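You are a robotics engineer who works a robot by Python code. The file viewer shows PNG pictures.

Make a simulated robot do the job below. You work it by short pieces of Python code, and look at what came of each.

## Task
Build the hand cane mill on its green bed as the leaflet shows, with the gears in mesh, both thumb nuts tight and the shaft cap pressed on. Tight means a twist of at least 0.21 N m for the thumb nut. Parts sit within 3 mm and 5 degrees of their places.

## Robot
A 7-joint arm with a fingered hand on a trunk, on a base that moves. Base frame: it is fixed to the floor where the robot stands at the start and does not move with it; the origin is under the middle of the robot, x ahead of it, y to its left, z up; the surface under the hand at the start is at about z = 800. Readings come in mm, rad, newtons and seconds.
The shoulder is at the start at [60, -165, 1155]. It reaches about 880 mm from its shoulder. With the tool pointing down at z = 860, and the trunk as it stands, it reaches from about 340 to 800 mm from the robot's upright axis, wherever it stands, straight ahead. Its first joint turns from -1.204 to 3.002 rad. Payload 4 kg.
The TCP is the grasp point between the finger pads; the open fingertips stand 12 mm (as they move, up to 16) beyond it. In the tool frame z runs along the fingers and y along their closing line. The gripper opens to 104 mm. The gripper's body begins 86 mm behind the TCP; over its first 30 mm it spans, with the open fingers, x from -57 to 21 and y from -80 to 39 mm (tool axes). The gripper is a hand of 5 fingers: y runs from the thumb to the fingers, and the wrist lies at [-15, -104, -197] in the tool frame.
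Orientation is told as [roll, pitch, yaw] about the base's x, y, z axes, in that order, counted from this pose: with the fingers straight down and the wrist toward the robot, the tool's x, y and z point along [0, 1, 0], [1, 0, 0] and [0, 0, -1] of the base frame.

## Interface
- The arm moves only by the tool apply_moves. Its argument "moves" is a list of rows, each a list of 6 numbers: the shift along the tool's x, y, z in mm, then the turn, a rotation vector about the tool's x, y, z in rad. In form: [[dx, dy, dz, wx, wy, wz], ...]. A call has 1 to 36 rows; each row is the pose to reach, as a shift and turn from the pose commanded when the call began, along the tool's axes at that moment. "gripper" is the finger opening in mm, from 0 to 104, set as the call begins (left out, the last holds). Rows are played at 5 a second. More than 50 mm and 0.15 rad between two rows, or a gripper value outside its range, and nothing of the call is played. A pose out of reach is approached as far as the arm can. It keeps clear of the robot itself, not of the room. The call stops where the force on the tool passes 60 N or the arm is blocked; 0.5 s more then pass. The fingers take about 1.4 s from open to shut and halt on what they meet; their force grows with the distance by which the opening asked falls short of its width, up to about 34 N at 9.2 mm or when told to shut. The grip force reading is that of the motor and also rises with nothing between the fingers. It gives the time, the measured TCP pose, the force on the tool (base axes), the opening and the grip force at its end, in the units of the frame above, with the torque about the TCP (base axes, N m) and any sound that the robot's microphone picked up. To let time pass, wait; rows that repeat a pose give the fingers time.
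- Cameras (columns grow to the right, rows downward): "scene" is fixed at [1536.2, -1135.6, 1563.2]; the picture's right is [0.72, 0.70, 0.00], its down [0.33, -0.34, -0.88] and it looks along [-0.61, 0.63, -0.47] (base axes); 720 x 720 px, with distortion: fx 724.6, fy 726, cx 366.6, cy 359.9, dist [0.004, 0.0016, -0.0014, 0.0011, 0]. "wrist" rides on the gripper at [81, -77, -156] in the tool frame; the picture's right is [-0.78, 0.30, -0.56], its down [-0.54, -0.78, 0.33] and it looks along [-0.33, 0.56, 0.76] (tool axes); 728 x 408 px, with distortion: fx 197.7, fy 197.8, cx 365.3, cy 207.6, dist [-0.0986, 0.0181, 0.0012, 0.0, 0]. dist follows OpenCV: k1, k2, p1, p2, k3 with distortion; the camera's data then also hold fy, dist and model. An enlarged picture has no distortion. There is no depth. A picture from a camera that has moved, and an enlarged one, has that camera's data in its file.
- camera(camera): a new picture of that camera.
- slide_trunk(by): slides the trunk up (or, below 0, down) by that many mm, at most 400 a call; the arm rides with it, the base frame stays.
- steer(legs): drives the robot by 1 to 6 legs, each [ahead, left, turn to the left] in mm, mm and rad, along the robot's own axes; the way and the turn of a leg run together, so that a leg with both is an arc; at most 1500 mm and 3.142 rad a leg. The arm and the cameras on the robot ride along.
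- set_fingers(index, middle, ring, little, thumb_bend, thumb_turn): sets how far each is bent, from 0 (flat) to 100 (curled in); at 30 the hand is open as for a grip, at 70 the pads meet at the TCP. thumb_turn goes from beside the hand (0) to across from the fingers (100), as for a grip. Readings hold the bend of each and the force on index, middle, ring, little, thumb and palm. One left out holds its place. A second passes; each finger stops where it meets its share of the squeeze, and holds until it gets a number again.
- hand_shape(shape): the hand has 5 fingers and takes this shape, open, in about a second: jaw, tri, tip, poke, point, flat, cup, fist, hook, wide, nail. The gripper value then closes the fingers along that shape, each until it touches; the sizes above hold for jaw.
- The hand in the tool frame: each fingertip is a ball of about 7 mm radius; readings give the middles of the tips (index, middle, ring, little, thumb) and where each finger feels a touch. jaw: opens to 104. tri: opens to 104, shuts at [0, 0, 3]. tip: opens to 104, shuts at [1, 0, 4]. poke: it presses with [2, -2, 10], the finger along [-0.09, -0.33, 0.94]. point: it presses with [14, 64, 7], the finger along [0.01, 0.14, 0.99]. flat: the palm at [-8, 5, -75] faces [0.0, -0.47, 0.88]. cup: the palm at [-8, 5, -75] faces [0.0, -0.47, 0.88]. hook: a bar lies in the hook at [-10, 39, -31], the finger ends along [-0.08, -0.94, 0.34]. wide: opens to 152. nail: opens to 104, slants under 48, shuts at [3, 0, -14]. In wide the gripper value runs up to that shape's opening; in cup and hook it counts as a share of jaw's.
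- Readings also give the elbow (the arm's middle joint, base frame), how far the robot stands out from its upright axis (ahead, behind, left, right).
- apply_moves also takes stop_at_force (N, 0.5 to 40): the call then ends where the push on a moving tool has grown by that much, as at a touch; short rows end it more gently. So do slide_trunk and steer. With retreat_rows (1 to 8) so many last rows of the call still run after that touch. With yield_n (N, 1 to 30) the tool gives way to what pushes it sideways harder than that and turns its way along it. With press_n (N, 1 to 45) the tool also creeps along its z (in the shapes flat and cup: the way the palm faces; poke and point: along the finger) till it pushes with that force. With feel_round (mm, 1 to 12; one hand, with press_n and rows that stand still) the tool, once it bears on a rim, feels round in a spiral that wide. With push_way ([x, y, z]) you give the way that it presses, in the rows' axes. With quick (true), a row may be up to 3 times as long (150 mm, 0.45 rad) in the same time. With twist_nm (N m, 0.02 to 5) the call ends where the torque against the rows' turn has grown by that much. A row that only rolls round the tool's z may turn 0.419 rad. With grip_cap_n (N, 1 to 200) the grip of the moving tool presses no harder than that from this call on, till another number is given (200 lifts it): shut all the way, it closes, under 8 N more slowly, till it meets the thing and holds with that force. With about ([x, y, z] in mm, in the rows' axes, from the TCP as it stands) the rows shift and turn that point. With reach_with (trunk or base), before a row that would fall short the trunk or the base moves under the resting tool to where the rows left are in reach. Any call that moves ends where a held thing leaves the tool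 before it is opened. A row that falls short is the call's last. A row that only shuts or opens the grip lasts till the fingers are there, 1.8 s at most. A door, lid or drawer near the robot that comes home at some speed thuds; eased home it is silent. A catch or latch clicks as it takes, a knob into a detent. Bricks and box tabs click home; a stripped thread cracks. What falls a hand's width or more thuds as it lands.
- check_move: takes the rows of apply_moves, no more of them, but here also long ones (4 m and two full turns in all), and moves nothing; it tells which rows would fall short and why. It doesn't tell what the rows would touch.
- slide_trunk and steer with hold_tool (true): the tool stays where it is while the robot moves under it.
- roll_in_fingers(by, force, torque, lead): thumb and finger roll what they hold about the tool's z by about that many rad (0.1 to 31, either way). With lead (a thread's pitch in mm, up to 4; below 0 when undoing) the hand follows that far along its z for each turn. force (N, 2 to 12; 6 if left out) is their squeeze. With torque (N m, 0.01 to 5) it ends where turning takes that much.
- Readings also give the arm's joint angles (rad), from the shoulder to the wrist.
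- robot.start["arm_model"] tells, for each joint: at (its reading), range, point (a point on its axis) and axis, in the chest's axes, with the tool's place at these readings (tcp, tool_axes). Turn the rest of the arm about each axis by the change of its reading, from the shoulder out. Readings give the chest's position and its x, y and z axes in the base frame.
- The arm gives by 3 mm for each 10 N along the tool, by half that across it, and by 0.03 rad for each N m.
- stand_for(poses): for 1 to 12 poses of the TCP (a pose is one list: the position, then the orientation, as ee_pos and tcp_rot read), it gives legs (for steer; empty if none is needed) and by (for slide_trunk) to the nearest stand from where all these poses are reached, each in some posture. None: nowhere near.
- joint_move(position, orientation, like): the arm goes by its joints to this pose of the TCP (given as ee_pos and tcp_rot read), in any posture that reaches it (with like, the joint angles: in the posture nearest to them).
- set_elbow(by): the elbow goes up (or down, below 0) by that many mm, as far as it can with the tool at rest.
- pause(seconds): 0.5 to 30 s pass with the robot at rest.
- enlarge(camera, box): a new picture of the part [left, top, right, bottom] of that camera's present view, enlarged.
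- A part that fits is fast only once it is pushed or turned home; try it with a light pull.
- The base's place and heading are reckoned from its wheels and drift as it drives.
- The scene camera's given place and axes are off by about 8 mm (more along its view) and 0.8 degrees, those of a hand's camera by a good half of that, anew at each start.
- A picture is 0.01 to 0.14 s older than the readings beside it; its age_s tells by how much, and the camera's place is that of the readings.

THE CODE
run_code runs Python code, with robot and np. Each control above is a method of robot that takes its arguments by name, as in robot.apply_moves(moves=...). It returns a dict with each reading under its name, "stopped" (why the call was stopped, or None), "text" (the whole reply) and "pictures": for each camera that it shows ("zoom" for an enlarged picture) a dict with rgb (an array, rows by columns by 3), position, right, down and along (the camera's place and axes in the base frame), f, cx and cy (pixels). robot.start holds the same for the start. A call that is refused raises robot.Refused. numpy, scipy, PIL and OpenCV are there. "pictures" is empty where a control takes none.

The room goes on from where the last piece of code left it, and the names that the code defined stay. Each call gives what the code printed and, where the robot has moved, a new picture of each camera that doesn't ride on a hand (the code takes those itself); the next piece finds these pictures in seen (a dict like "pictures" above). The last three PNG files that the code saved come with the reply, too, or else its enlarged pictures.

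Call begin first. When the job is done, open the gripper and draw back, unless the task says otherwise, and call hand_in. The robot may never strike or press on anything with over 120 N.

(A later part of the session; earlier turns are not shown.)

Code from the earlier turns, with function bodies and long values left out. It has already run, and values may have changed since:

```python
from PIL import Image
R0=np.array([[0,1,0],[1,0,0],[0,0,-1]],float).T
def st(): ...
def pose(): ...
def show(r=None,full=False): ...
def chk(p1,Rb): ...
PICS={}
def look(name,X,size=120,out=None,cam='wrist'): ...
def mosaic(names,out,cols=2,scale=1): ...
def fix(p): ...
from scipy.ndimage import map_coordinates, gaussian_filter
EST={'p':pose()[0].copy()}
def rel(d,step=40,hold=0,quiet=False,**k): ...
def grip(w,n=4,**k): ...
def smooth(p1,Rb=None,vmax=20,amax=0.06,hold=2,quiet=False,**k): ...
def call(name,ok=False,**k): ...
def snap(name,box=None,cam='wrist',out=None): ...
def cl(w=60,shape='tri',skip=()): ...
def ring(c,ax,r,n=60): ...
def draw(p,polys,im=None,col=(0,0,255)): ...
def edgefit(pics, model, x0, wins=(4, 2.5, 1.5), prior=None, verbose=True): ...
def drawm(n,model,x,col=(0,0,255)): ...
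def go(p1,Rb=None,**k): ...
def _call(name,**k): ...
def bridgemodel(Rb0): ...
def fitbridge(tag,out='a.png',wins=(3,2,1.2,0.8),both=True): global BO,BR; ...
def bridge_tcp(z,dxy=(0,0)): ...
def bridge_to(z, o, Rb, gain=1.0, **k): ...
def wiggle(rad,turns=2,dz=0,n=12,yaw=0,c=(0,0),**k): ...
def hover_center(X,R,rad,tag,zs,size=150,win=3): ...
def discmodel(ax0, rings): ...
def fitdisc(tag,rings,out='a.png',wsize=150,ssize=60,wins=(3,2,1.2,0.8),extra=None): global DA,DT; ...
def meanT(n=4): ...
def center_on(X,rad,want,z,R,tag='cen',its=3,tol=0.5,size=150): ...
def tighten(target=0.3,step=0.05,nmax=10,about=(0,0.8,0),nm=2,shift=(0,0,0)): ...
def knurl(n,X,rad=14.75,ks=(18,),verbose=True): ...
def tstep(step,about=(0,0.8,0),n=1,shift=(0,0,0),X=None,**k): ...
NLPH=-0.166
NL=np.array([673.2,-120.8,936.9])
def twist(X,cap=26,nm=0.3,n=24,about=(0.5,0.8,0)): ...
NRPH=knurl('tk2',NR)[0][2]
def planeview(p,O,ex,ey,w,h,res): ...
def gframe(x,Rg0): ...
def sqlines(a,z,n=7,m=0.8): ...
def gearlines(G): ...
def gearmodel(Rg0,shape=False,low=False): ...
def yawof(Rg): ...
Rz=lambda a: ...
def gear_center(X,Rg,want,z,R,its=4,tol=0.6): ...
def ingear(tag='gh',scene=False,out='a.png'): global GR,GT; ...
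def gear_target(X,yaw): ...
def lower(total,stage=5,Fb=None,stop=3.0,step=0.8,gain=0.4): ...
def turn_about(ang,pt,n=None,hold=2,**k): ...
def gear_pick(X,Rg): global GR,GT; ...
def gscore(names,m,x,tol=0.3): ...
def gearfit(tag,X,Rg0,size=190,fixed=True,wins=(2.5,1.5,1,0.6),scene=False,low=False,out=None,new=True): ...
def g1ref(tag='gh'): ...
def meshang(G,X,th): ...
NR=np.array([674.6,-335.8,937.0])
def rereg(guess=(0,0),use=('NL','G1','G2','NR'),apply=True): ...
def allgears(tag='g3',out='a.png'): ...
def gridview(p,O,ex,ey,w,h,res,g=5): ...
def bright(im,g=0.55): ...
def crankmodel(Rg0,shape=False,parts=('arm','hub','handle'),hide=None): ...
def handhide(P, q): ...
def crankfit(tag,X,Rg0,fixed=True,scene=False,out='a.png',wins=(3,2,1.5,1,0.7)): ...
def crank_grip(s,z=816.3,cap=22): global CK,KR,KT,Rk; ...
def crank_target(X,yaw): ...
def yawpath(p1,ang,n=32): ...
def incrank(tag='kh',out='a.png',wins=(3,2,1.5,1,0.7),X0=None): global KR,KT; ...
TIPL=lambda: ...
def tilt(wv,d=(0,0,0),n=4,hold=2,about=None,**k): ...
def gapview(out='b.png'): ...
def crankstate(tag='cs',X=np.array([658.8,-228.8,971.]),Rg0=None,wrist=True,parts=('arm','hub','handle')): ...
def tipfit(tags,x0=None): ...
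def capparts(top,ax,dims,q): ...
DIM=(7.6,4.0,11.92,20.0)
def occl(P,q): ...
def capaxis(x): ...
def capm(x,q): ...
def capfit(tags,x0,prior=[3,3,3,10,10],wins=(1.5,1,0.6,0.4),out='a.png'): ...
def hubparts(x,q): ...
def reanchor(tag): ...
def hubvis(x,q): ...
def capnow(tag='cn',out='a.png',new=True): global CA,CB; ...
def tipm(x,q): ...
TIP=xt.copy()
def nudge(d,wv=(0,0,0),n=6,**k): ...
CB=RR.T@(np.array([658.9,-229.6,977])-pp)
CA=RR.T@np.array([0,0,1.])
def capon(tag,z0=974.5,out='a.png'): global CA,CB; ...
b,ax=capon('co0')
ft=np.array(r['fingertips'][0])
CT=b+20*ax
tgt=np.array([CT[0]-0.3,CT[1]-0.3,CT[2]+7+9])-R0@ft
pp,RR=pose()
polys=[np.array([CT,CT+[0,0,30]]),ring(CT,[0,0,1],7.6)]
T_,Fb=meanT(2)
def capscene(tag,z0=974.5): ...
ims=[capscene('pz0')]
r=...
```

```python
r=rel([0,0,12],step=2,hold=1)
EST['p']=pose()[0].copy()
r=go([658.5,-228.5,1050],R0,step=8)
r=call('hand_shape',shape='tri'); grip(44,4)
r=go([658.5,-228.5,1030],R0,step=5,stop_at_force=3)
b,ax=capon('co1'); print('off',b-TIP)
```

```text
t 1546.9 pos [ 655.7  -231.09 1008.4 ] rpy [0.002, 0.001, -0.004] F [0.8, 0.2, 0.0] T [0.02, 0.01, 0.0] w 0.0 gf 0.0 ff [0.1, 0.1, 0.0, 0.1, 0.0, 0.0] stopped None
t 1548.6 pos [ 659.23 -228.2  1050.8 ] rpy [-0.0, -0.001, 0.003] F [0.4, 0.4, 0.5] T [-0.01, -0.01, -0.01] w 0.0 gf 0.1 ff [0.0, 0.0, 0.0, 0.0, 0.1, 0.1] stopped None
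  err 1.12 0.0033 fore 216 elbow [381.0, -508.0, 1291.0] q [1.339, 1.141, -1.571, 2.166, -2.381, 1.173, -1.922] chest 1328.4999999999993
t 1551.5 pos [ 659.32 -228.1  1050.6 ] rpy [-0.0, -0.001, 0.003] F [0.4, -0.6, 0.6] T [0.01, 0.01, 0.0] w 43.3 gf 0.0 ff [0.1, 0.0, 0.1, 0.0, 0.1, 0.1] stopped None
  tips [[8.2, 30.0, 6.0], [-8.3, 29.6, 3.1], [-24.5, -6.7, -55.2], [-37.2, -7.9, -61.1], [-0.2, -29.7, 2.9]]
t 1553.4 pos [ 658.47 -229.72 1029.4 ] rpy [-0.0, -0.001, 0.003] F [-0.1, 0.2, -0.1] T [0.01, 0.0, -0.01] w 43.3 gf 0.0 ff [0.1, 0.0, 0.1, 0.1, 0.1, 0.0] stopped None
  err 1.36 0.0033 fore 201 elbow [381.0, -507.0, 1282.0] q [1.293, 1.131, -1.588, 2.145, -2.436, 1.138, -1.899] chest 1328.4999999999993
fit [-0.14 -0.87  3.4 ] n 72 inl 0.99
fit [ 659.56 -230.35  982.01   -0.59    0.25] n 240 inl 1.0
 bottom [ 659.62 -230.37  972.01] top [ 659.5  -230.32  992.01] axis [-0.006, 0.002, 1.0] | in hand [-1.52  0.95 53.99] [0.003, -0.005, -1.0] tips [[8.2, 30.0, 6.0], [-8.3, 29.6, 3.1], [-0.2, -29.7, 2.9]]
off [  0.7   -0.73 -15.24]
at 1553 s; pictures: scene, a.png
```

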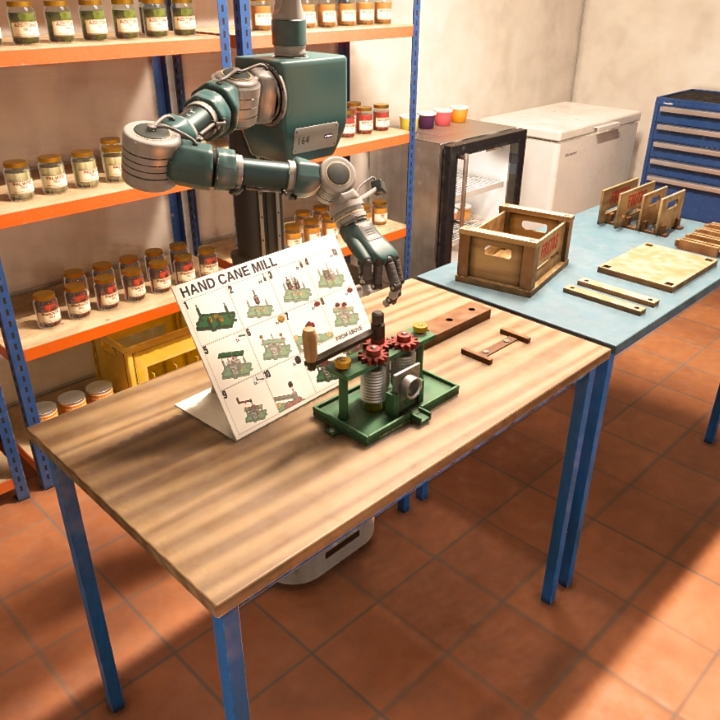

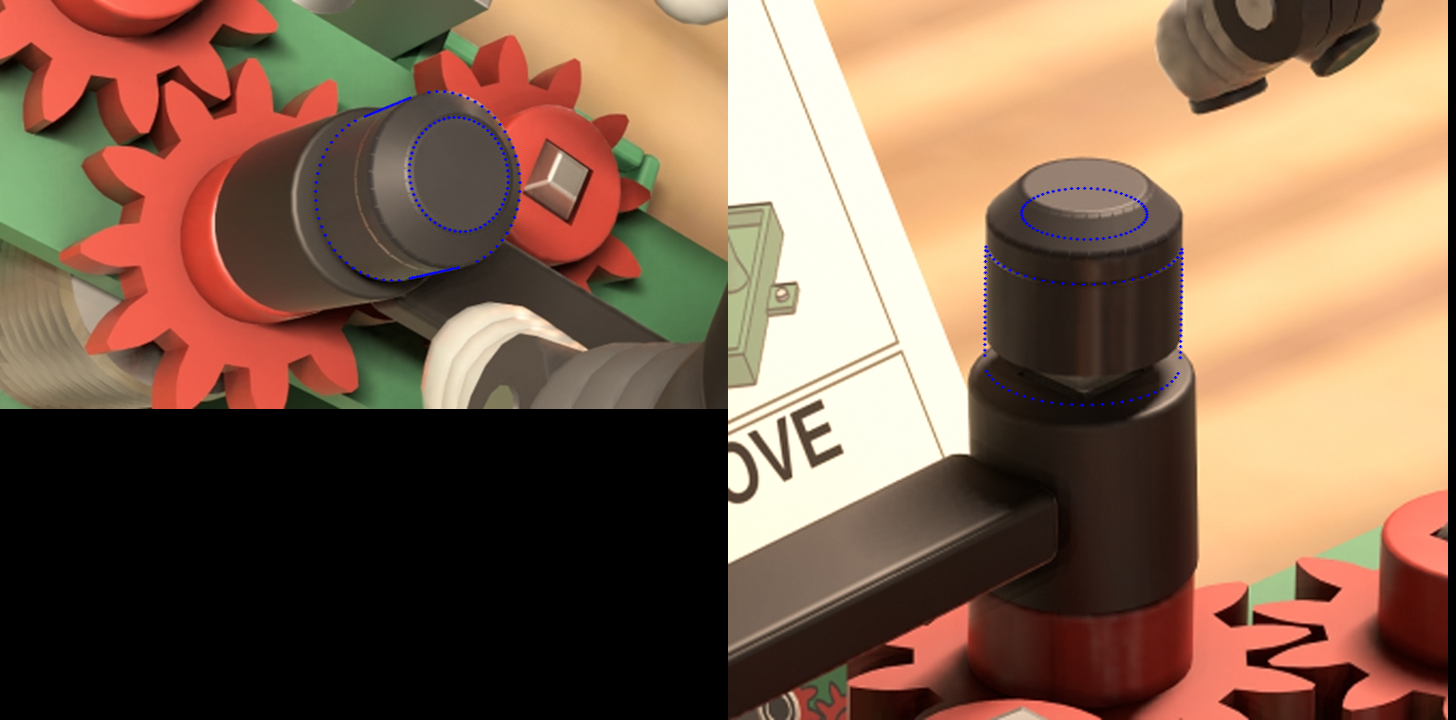

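```python
ims=[capscene('pt0')]
r=go([658.6,-228.8,990],R0,step=4,stop_at_force=2.5); assert not r['stopped']
T_,Fb=meanT(2); print(Fb)
grip(30,3)
r=grip(0,10,grip_cap_n=3)
print(meanT(2)[1]-Fb)
ims.append(capscene('pt1'))
mosaic(ims,'a.png'); look('pk',CT,90,out='b.png');
```

```text
cap bottom z 975.33 side 0.31 lean -0.025
t 1556.0 pos [ 658.96 -229.41  989.9 ] rpy [0.001, 0.002, -0.006] F [0.7, -0.7, 0.1] T [-0.01, -0.03, -0.01] w 43.3 gf 0.0 ff [0.0, 0.1, 0.0, 0.0, 0.0, 0.1] stopped None
  err 0.72 0.0062 fore 175 elbow [383.0, -500.0, 1269.0] q [1.213, 1.105, -1.616, 2.098, -2.539, 1.087, -1.845] chest 1328.4999999999993
[-0.13 -0.06  0.33]
t 1558.5 pos [ 659.15 -229.31  990.1 ] rpy [0.003, 0.002, -0.006] F [-0.2, 0.4, 0.3] T [-0.03, 0.0, -0.07] w 30.0 gf 0.0 ff [0.0, 0.0, 0.0, 0.1, 0.0, 0.1] stopped None
  tips [[8.3, 22.3, 4.4], [-9.2, 21.5, 3.9], [-25.8, -6.6, -56.3], [-36.5, -8.1, -61.7], [0.2, -23.7, 3.3]]
t 1561.1 pos [ 659.16 -229.41  990.1 ] rpy [0.002, 0.002, -0.003] F [1.6, 0.0, 0.1] T [0.01, -0.02, -0.04] w 19.0 gf 3.2 ff [0.7, 2.3, 0.0, 0.0, 2.5, 0.0] stopped None
  tips [[8.7, 16.0, 3.8], [-9.5, 16.3, 4.5], [-24.7, -6.0, -60.8], [-37.4, -6.4, -66.1], [0.2, -18.1, 3.0]]
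[ 0.54 -0.41 -0.19]
  cap bottom z 975.58 side -0.05 lean -0.036
at 1562 s; pictures: scene, a.png, b.png
```

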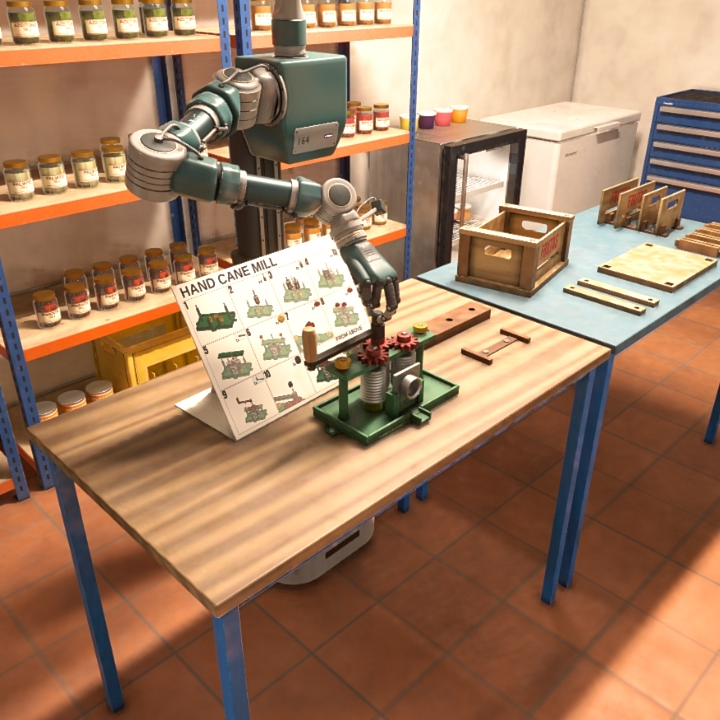

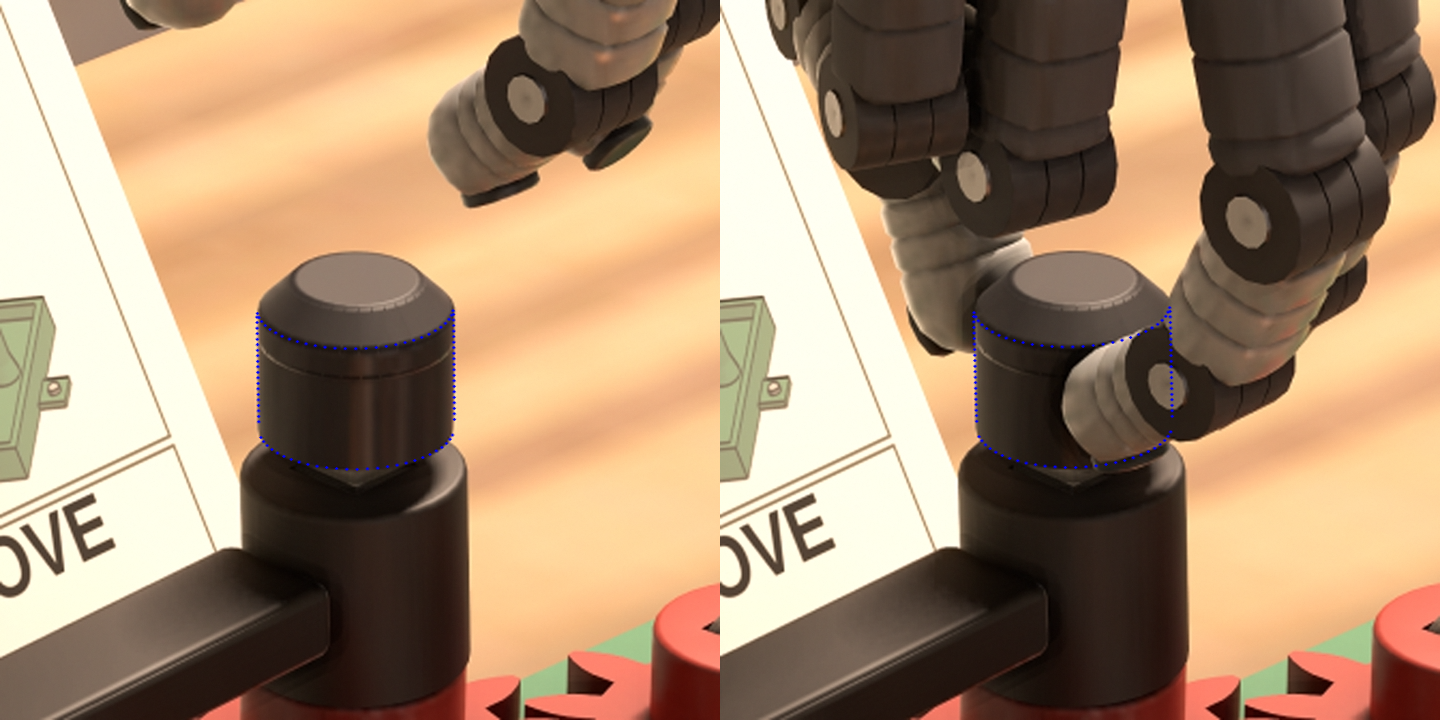

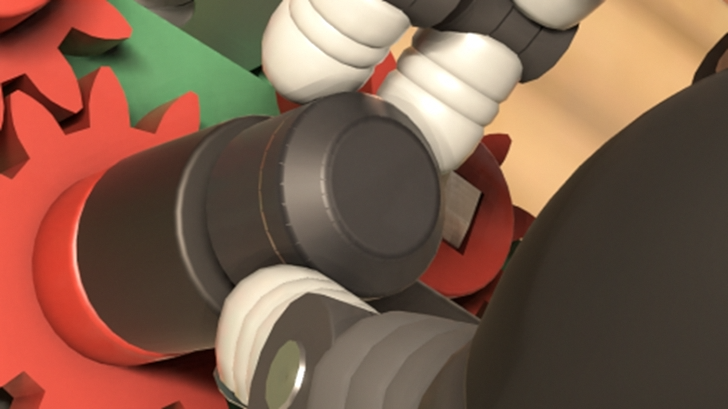

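```python
r=rel([0,0,3],step=0.4,stop_at_force=2,ok=True); print(r['stopped']); print(meanT(2)[1]-Fb)
ims=[capscene('pt2',975.5)]
r=call('apply_moves',moves=[[0]*6]*5,gripper=44,ok=True); show()
ims.append(capscene('pt3',975.3))
mosaic(ims,'a.png')
```

```text
t 1563.9 pos [ 658.63 -228.22  990.8 ] rpy [0.002, 0.0, -0.007] F [1.2, 0.0, -1.1] T [-0.02, 0.01, -0.04] w 19.0 gf 3.2 ff [0.7, 2.2, 0.0, 0.0, 1.8, 0.1] stopped None
None
[ 0.8  -0.56 -1.66]
  cap bottom z 975.48 side -0.08 lean -0.035
t 1567.1 pos [ 659.16 -229.71  991.9 ] rpy [0.002, 0.0, -0.007] F [-0.4, 0.2, 0.8] T [-0.01, 0.03, 0.01] w 44.1 gf 0.1 ff [0.0, 0.0, 0.0, 0.1, 0.1, 0.0] stopped None
  cap bottom z 975.57 side -0.05 lean -0.028
at 1567 s; pictures: scene, a.png
```

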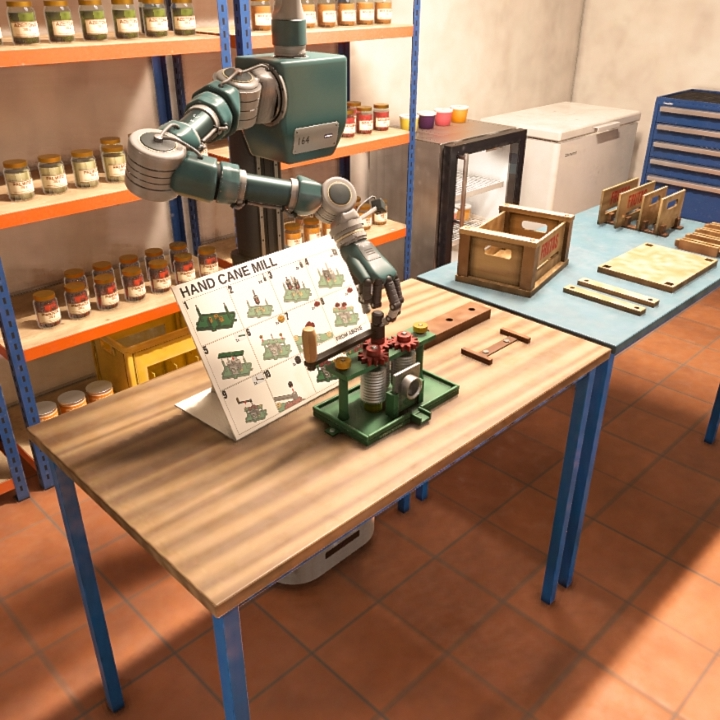

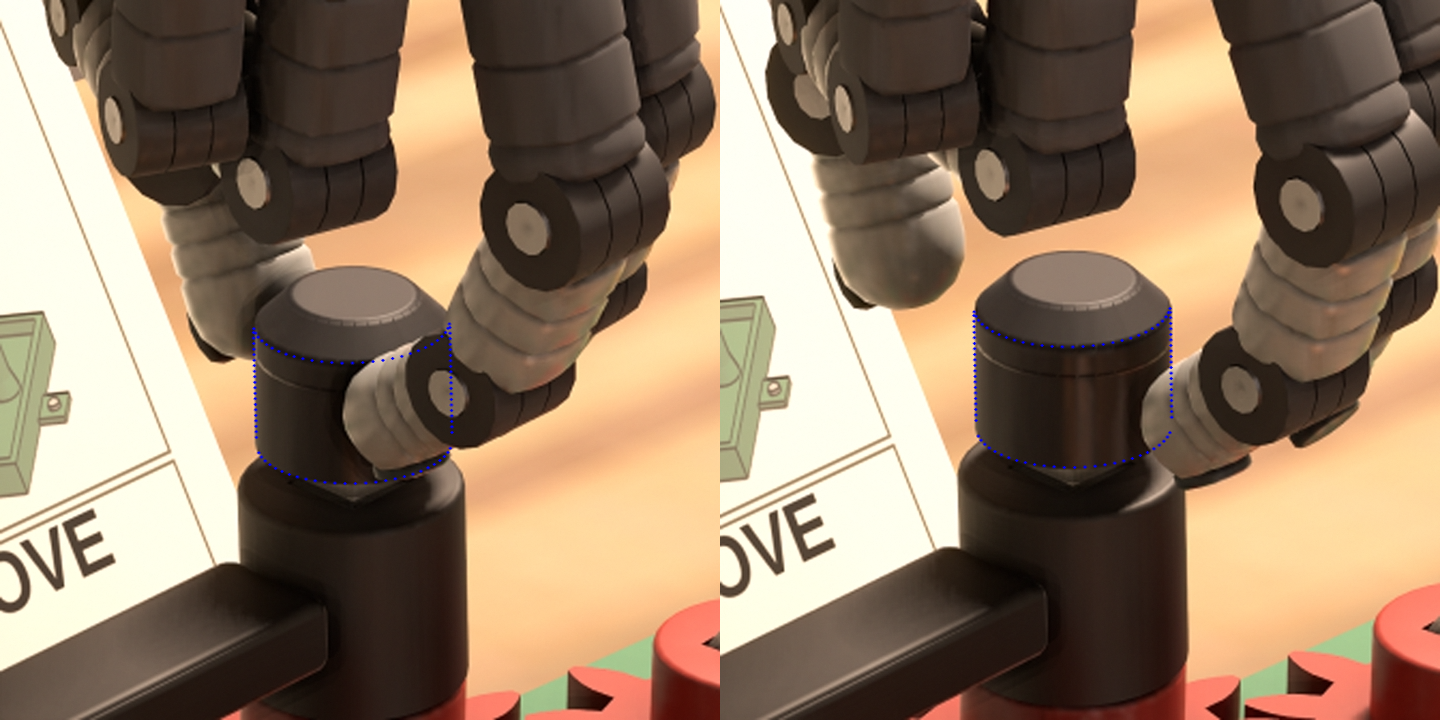

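```python
EST['p']=pose()[0].copy()
r=go([659,-229,1045],R0,step=6,stop_at_force=3)
snap('fin_s',[295,295,470,470],cam='scene',out='a.png')
snap('fin_l',[165,230,385,450],cam='scene',out='b.png')
look('fin_w',[670,-229,940],260,out='c.png');
```

```text
t 1570.0 pos [ 658.42 -228.12 1044.9 ] rpy [0.003, 0.002, 0.003] F [-0.3, -0.4, -0.5] T [0.01, 0.04, -0.01] w 44.1 gf 0.0 ff [0.0, 0.1, 0.0, 0.1, 0.0, 0.0] stopped None
  err 1.06 0.0048 fore 215 elbow [381.0, -507.0, 1294.0] q [1.391, 1.141, -1.625, 2.168, -2.368, 1.162, -1.908] chest 1320.7999999999993
at 1570 s; pictures: scene, a.png, b.png, c.png
```

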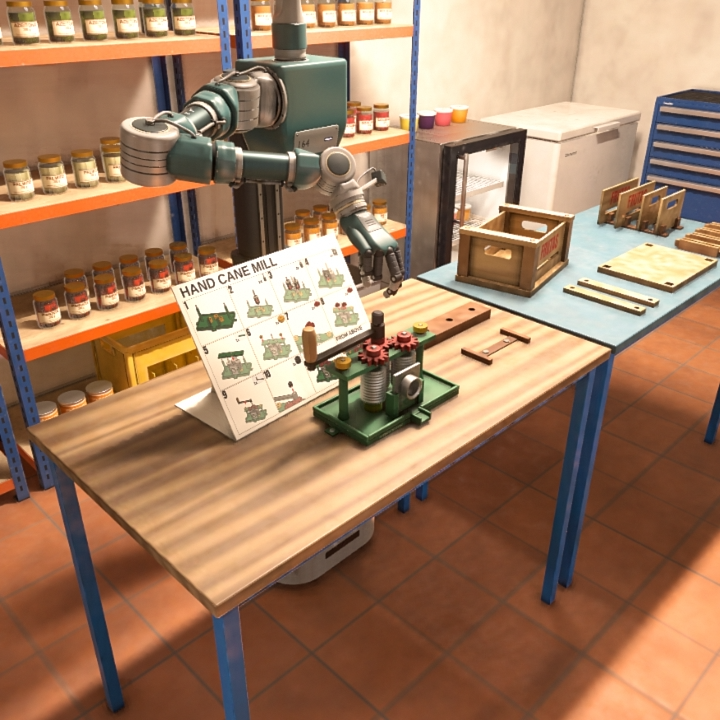

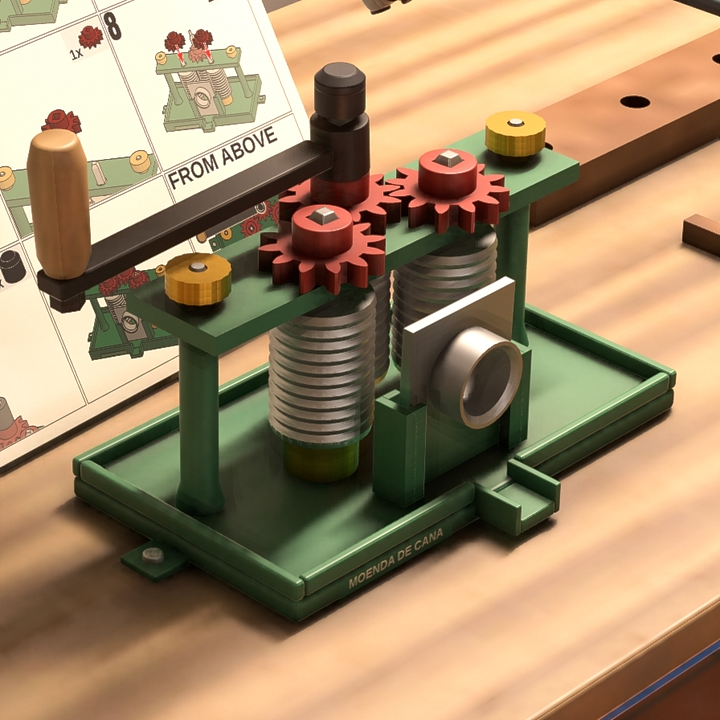

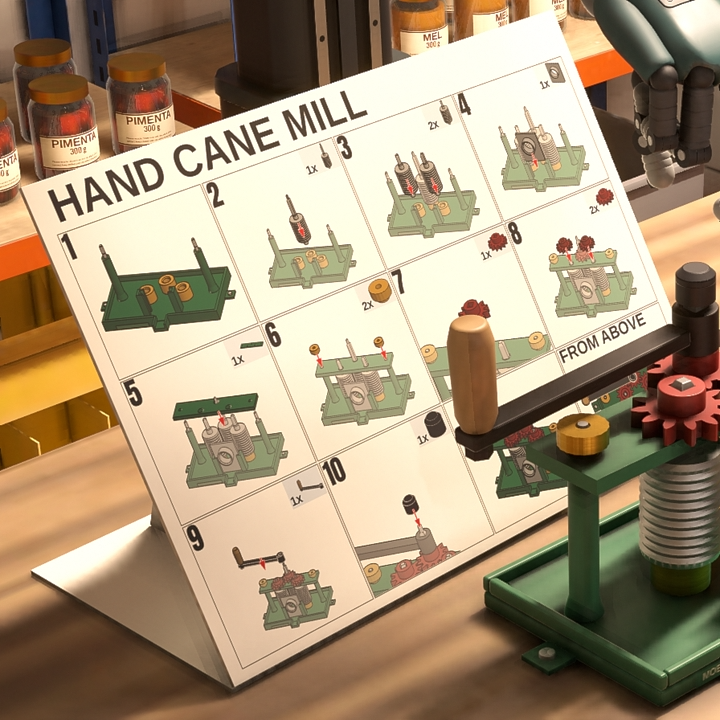

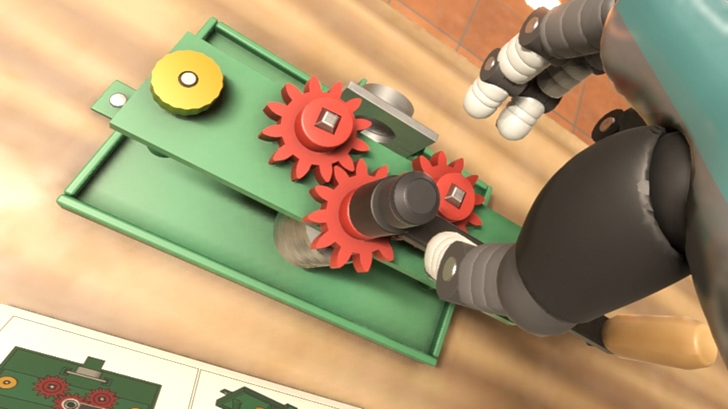

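```python
look('nl',NL,110); knurl('nl',NL); print('left nut phase before',NLPH)
smooth([740,-299,1075],R0)
R_=allgears('gfin',out='b.png')
look('nr',NR,110,out='c.png'); knurl('nr',NR); print('right nut phase before',NRPH)
X_,Rg_=crankstate()
capscene('pfin',975.3);
```

```text
nl [ 672.7 -120.8  936.9] 14.76 1.0 [(18, np.float64(0.174), np.float64(-0.161))]
left nut phase before -0.166
t 1572.2 pos [ 739.91 -298.   1077.1 ] rpy [-0.004, -0.004, 0.002] F [-0.2, 0.7, -0.3] T [-0.02, 0.0, -0.04] w 44.1 gf 0.0 ff [0.0, 0.1, 0.0, 0.1, 0.0, 0.0] stopped None
  err 2.33 0.0061 fore 238 elbow [381.0, -507.0, 1304.0] q [1.457, 1.141, -1.569, 1.848, -2.14, 1.031, -2.253] chest 1320.9999999999993
fit [ 658.64 -230.56  945.01    2.76    0.22   -0.01] n 200 inl 0.97
  score 5.08
G1 [ 658.64 -230.56  945.01] yaw 0.4 axis [0.002, -0.028, 1.0]
fit [ 688.34 -271.81  945.02   -0.66    0.36    0.06] n 202 inl 1.0
  score 5.29
G2 [ 688.34 -271.81  945.02] yaw -3.0 axis [0.004, 0.006, 1.0]
fit [ 687.93 -187.11  944.63   -0.59    0.32    1.66] n 226 inl 1.0
  score 6.0
G3 [ 687.93 -187.11  944.63] yaw 6.5 axis [0.003, 0.006, 1.0]
G2 mesh err -0.9 dist 50.8
G3 mesh err 0.2 dist 52.4
nr [ 674.6 -337.2  937. ] 14.77 0.71 [(18, np.float64(0.153), np.float64(-0.003))]
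right nut phase before 0.007
fit [ 659.29 -230.98  971.12   -0.01    1.16   -0.35] n 361 inl 0.86
hub top [ 659.29 -230.98  971.12] axis [0.0, -0.052, 0.999] tilt deg 2.96 yaw -90.2
  cap bottom z 975.51 side -0.06 lean -0.012
at 1572 s; pictures: scene, b.png, c.png, a.png
```

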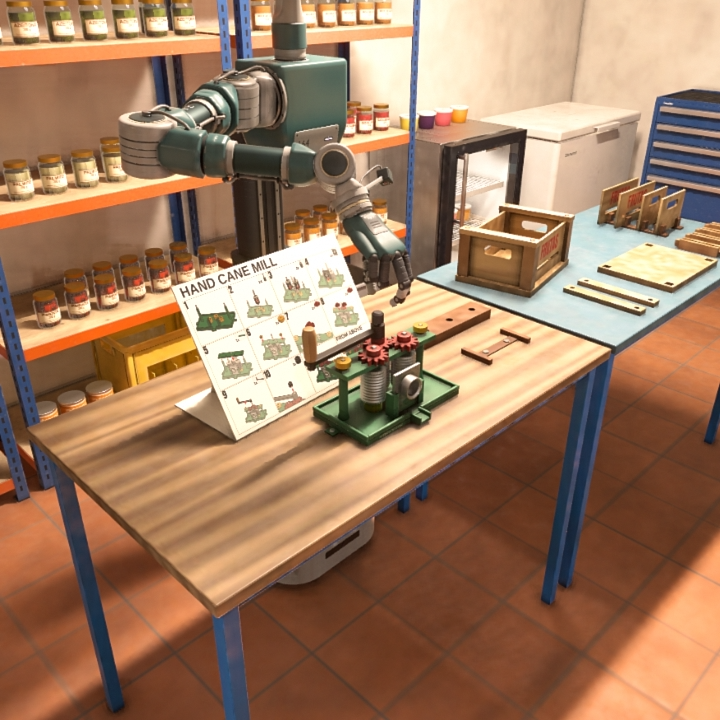

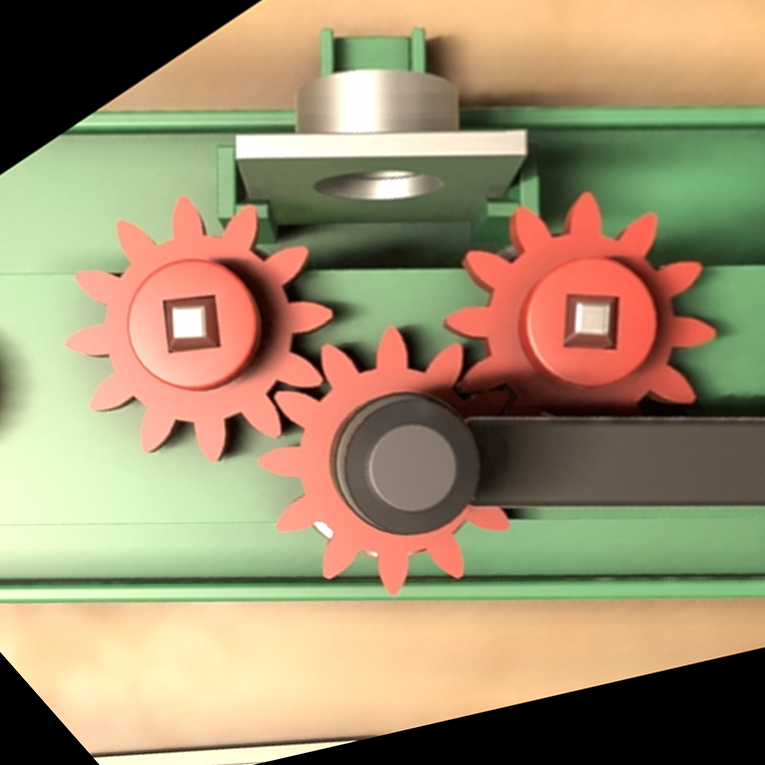

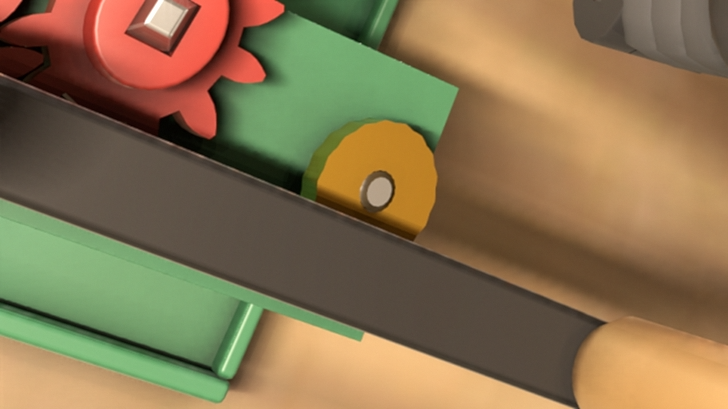

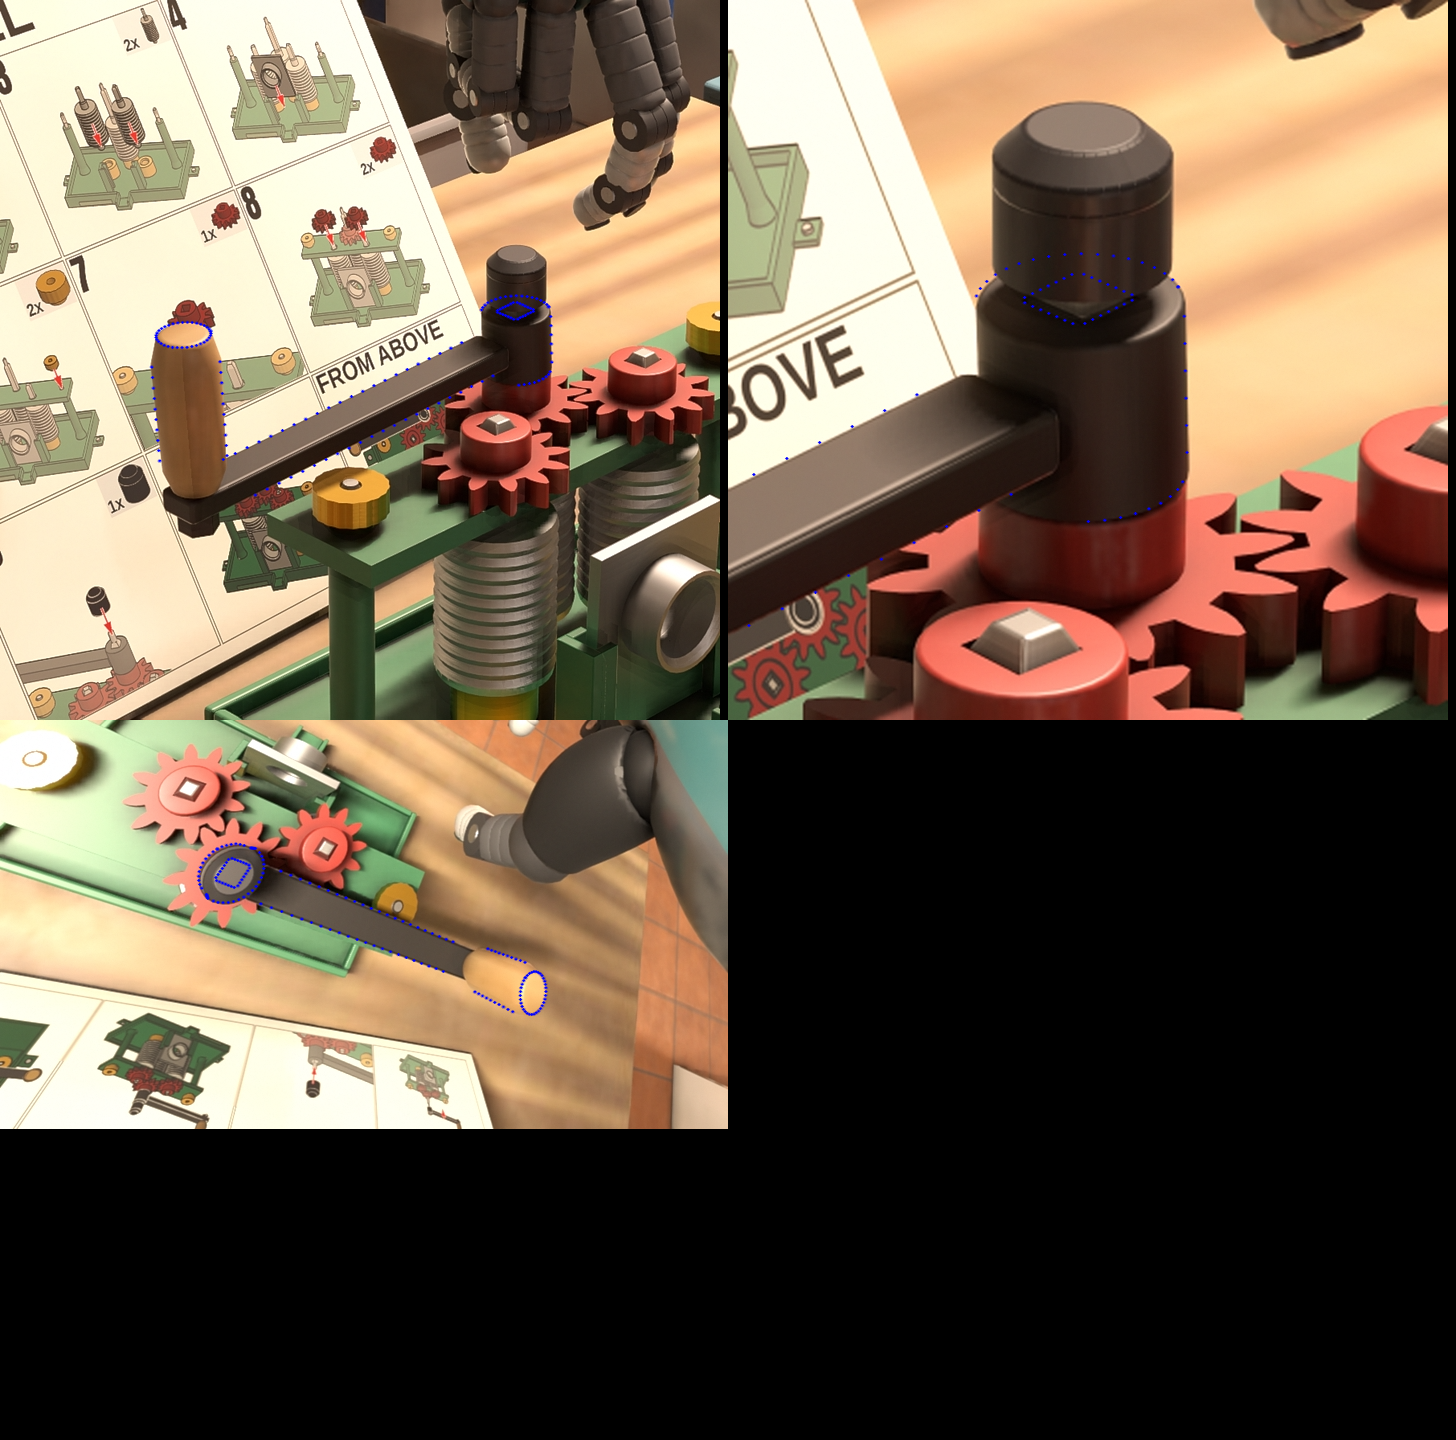

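```python
print(chk([680,-150,1200],R0))
smooth([680,-150,1200],R0)
r=call('apply_moves',moves=[[0]*6]*5,gripper=90,grip_cap_n=200); show(); print(cl(90))
r=call('pause',seconds=3); print(r.get('heard'))
a=robot.start['pictures']['scene']['rgb']; b_=robot.camera(camera='scene')['pictures']['scene']['rgb']
d=np.abs(gaussian_filter(a.astype(float),(1,1,0))-gaussian_filter(b_.astype(float),(1,1,0))).max(2)
mosaic([a,b_],'a.png'); Image.fromarray(np.clip(d*3,0,255).astype(np.uint8)).save('b.png')
snap('fin_s',[295,295,470,470],cam='scene',out='c.png');
```

```text
every row is in reach
fingertips at the last pose, as now bent (base frame): [[706.0, -158.0, 1195.0], [705.0, -176.0, 1195.0], [669.0, -190.0, 1254.0], [668.0, -201.0, 1261.0], [647.0, -165.0, 1196.0]]
t 1575.9 pos [ 680.62 -148.04 1199.4 ] rpy [-0.004, -0.002, 0.0] F [0.5, -0.7, -0.3] T [0.03, -0.03, -0.03] w 44.1 gf 0.1 ff [0.0, 0.0, 0.0, 0.1, 0.0, 0.0] stopped None
  err 2.14 0.0045 fore 294 elbow [454.0, -454.0, 1351.0] q [1.679, 0.878, -1.454, 2.087, -2.026, 1.494, -1.916] chest 1324.6999999999994
t 1577.7 pos [ 680.62 -148.04 1199.3 ] rpy [-0.004, -0.002, 0.002] F [0.6, 0.5, -0.6] T [-0.01, -0.01, 0.02] w 90.4 gf 0.1 ff [0.0, 0.0, 0.1, 0.1, 0.1, 0.0] stopped None
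{'rear': (212, 'hand'), 'leaf': (228, 'upper'), 'crank': (228, 'hand')}
None
at 1581 s; pictures: scene, a.png, b.png, c.png
```

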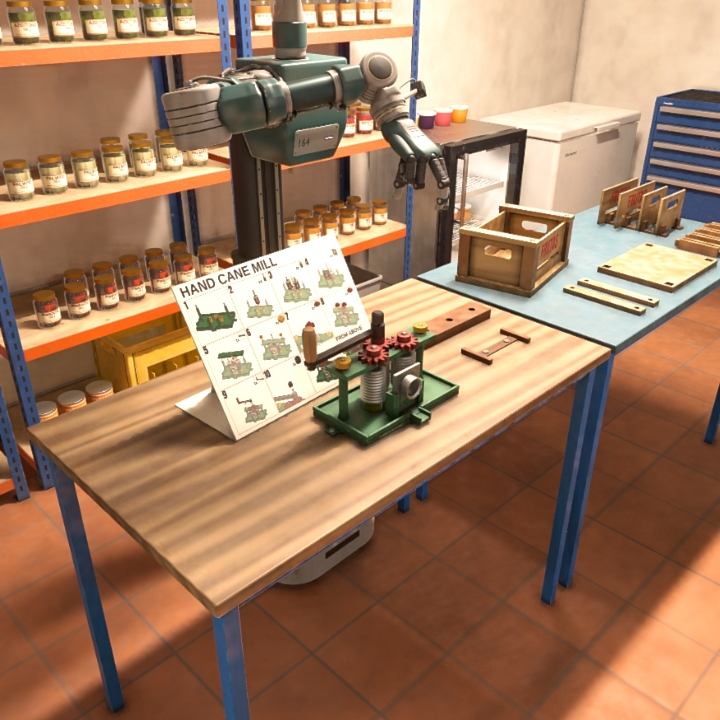

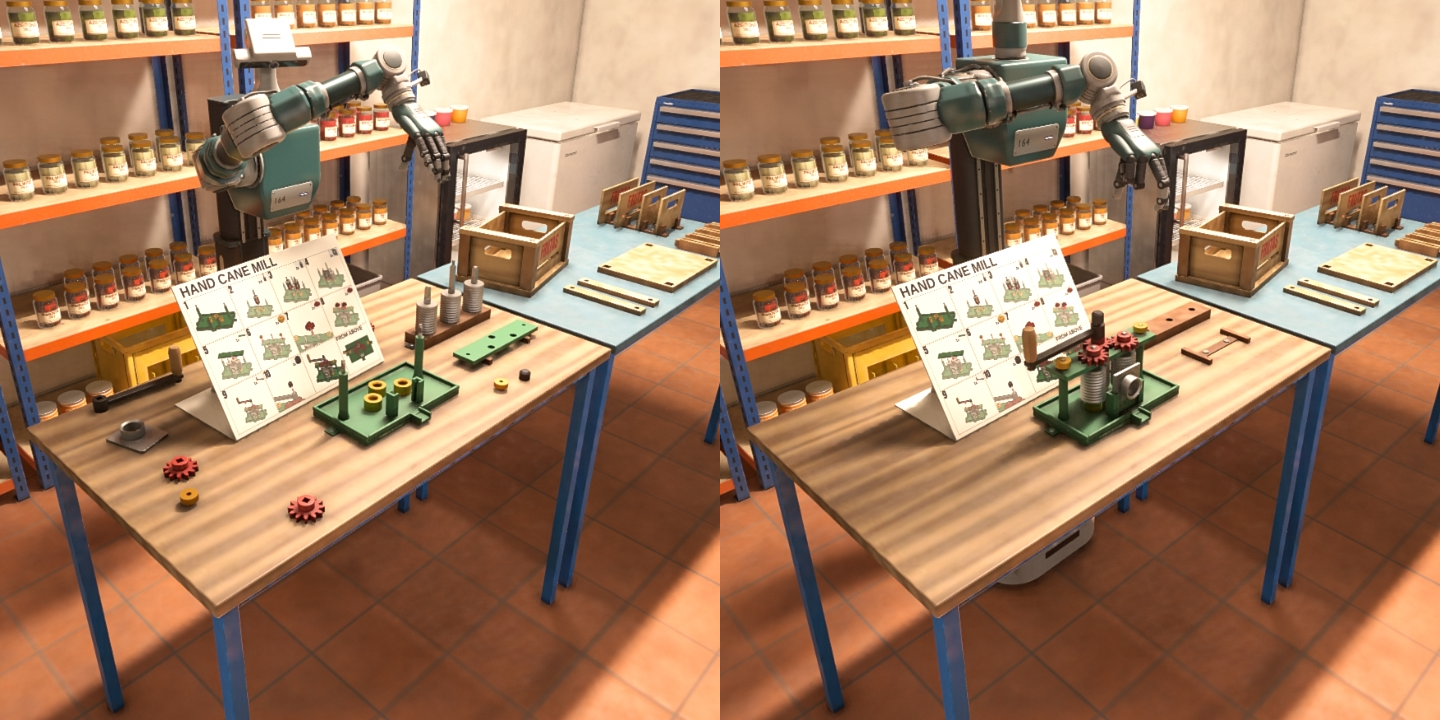

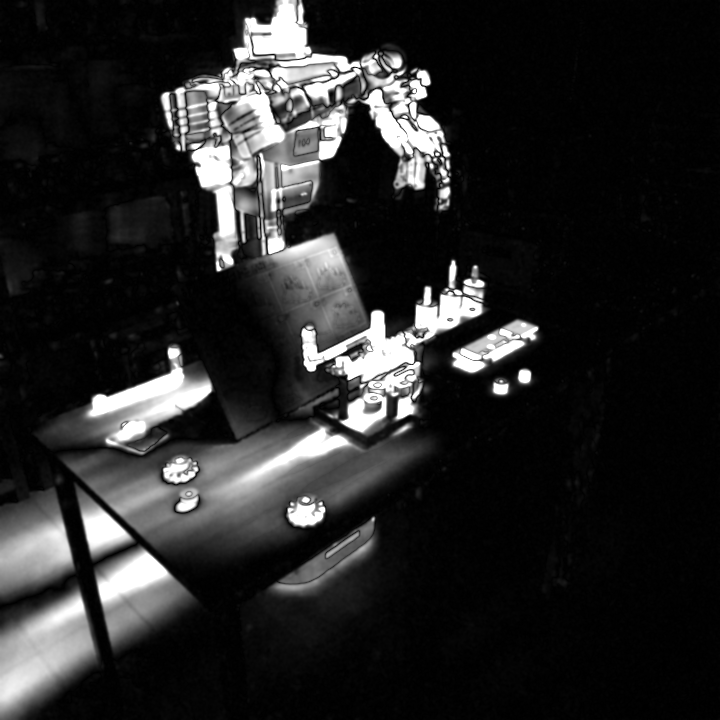

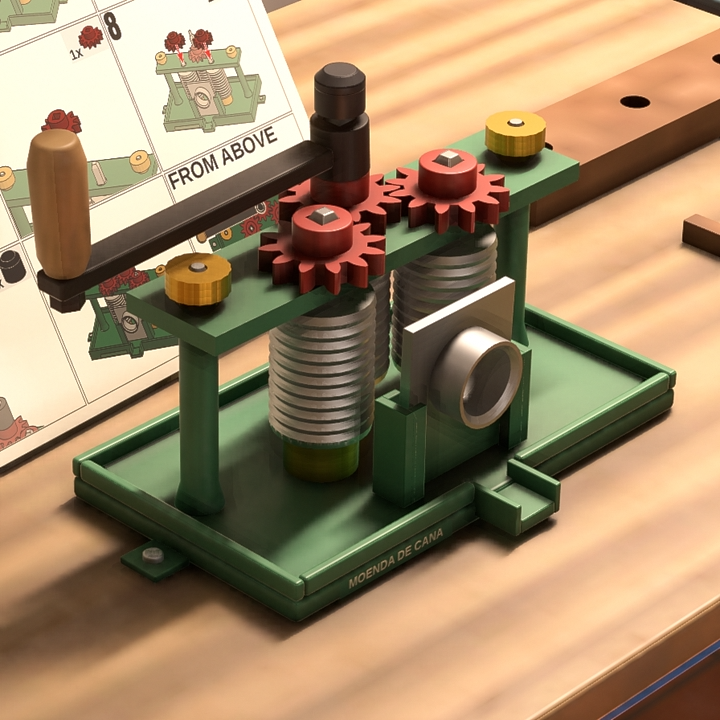

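Request:
hand_in()

```text
Handed in.
```

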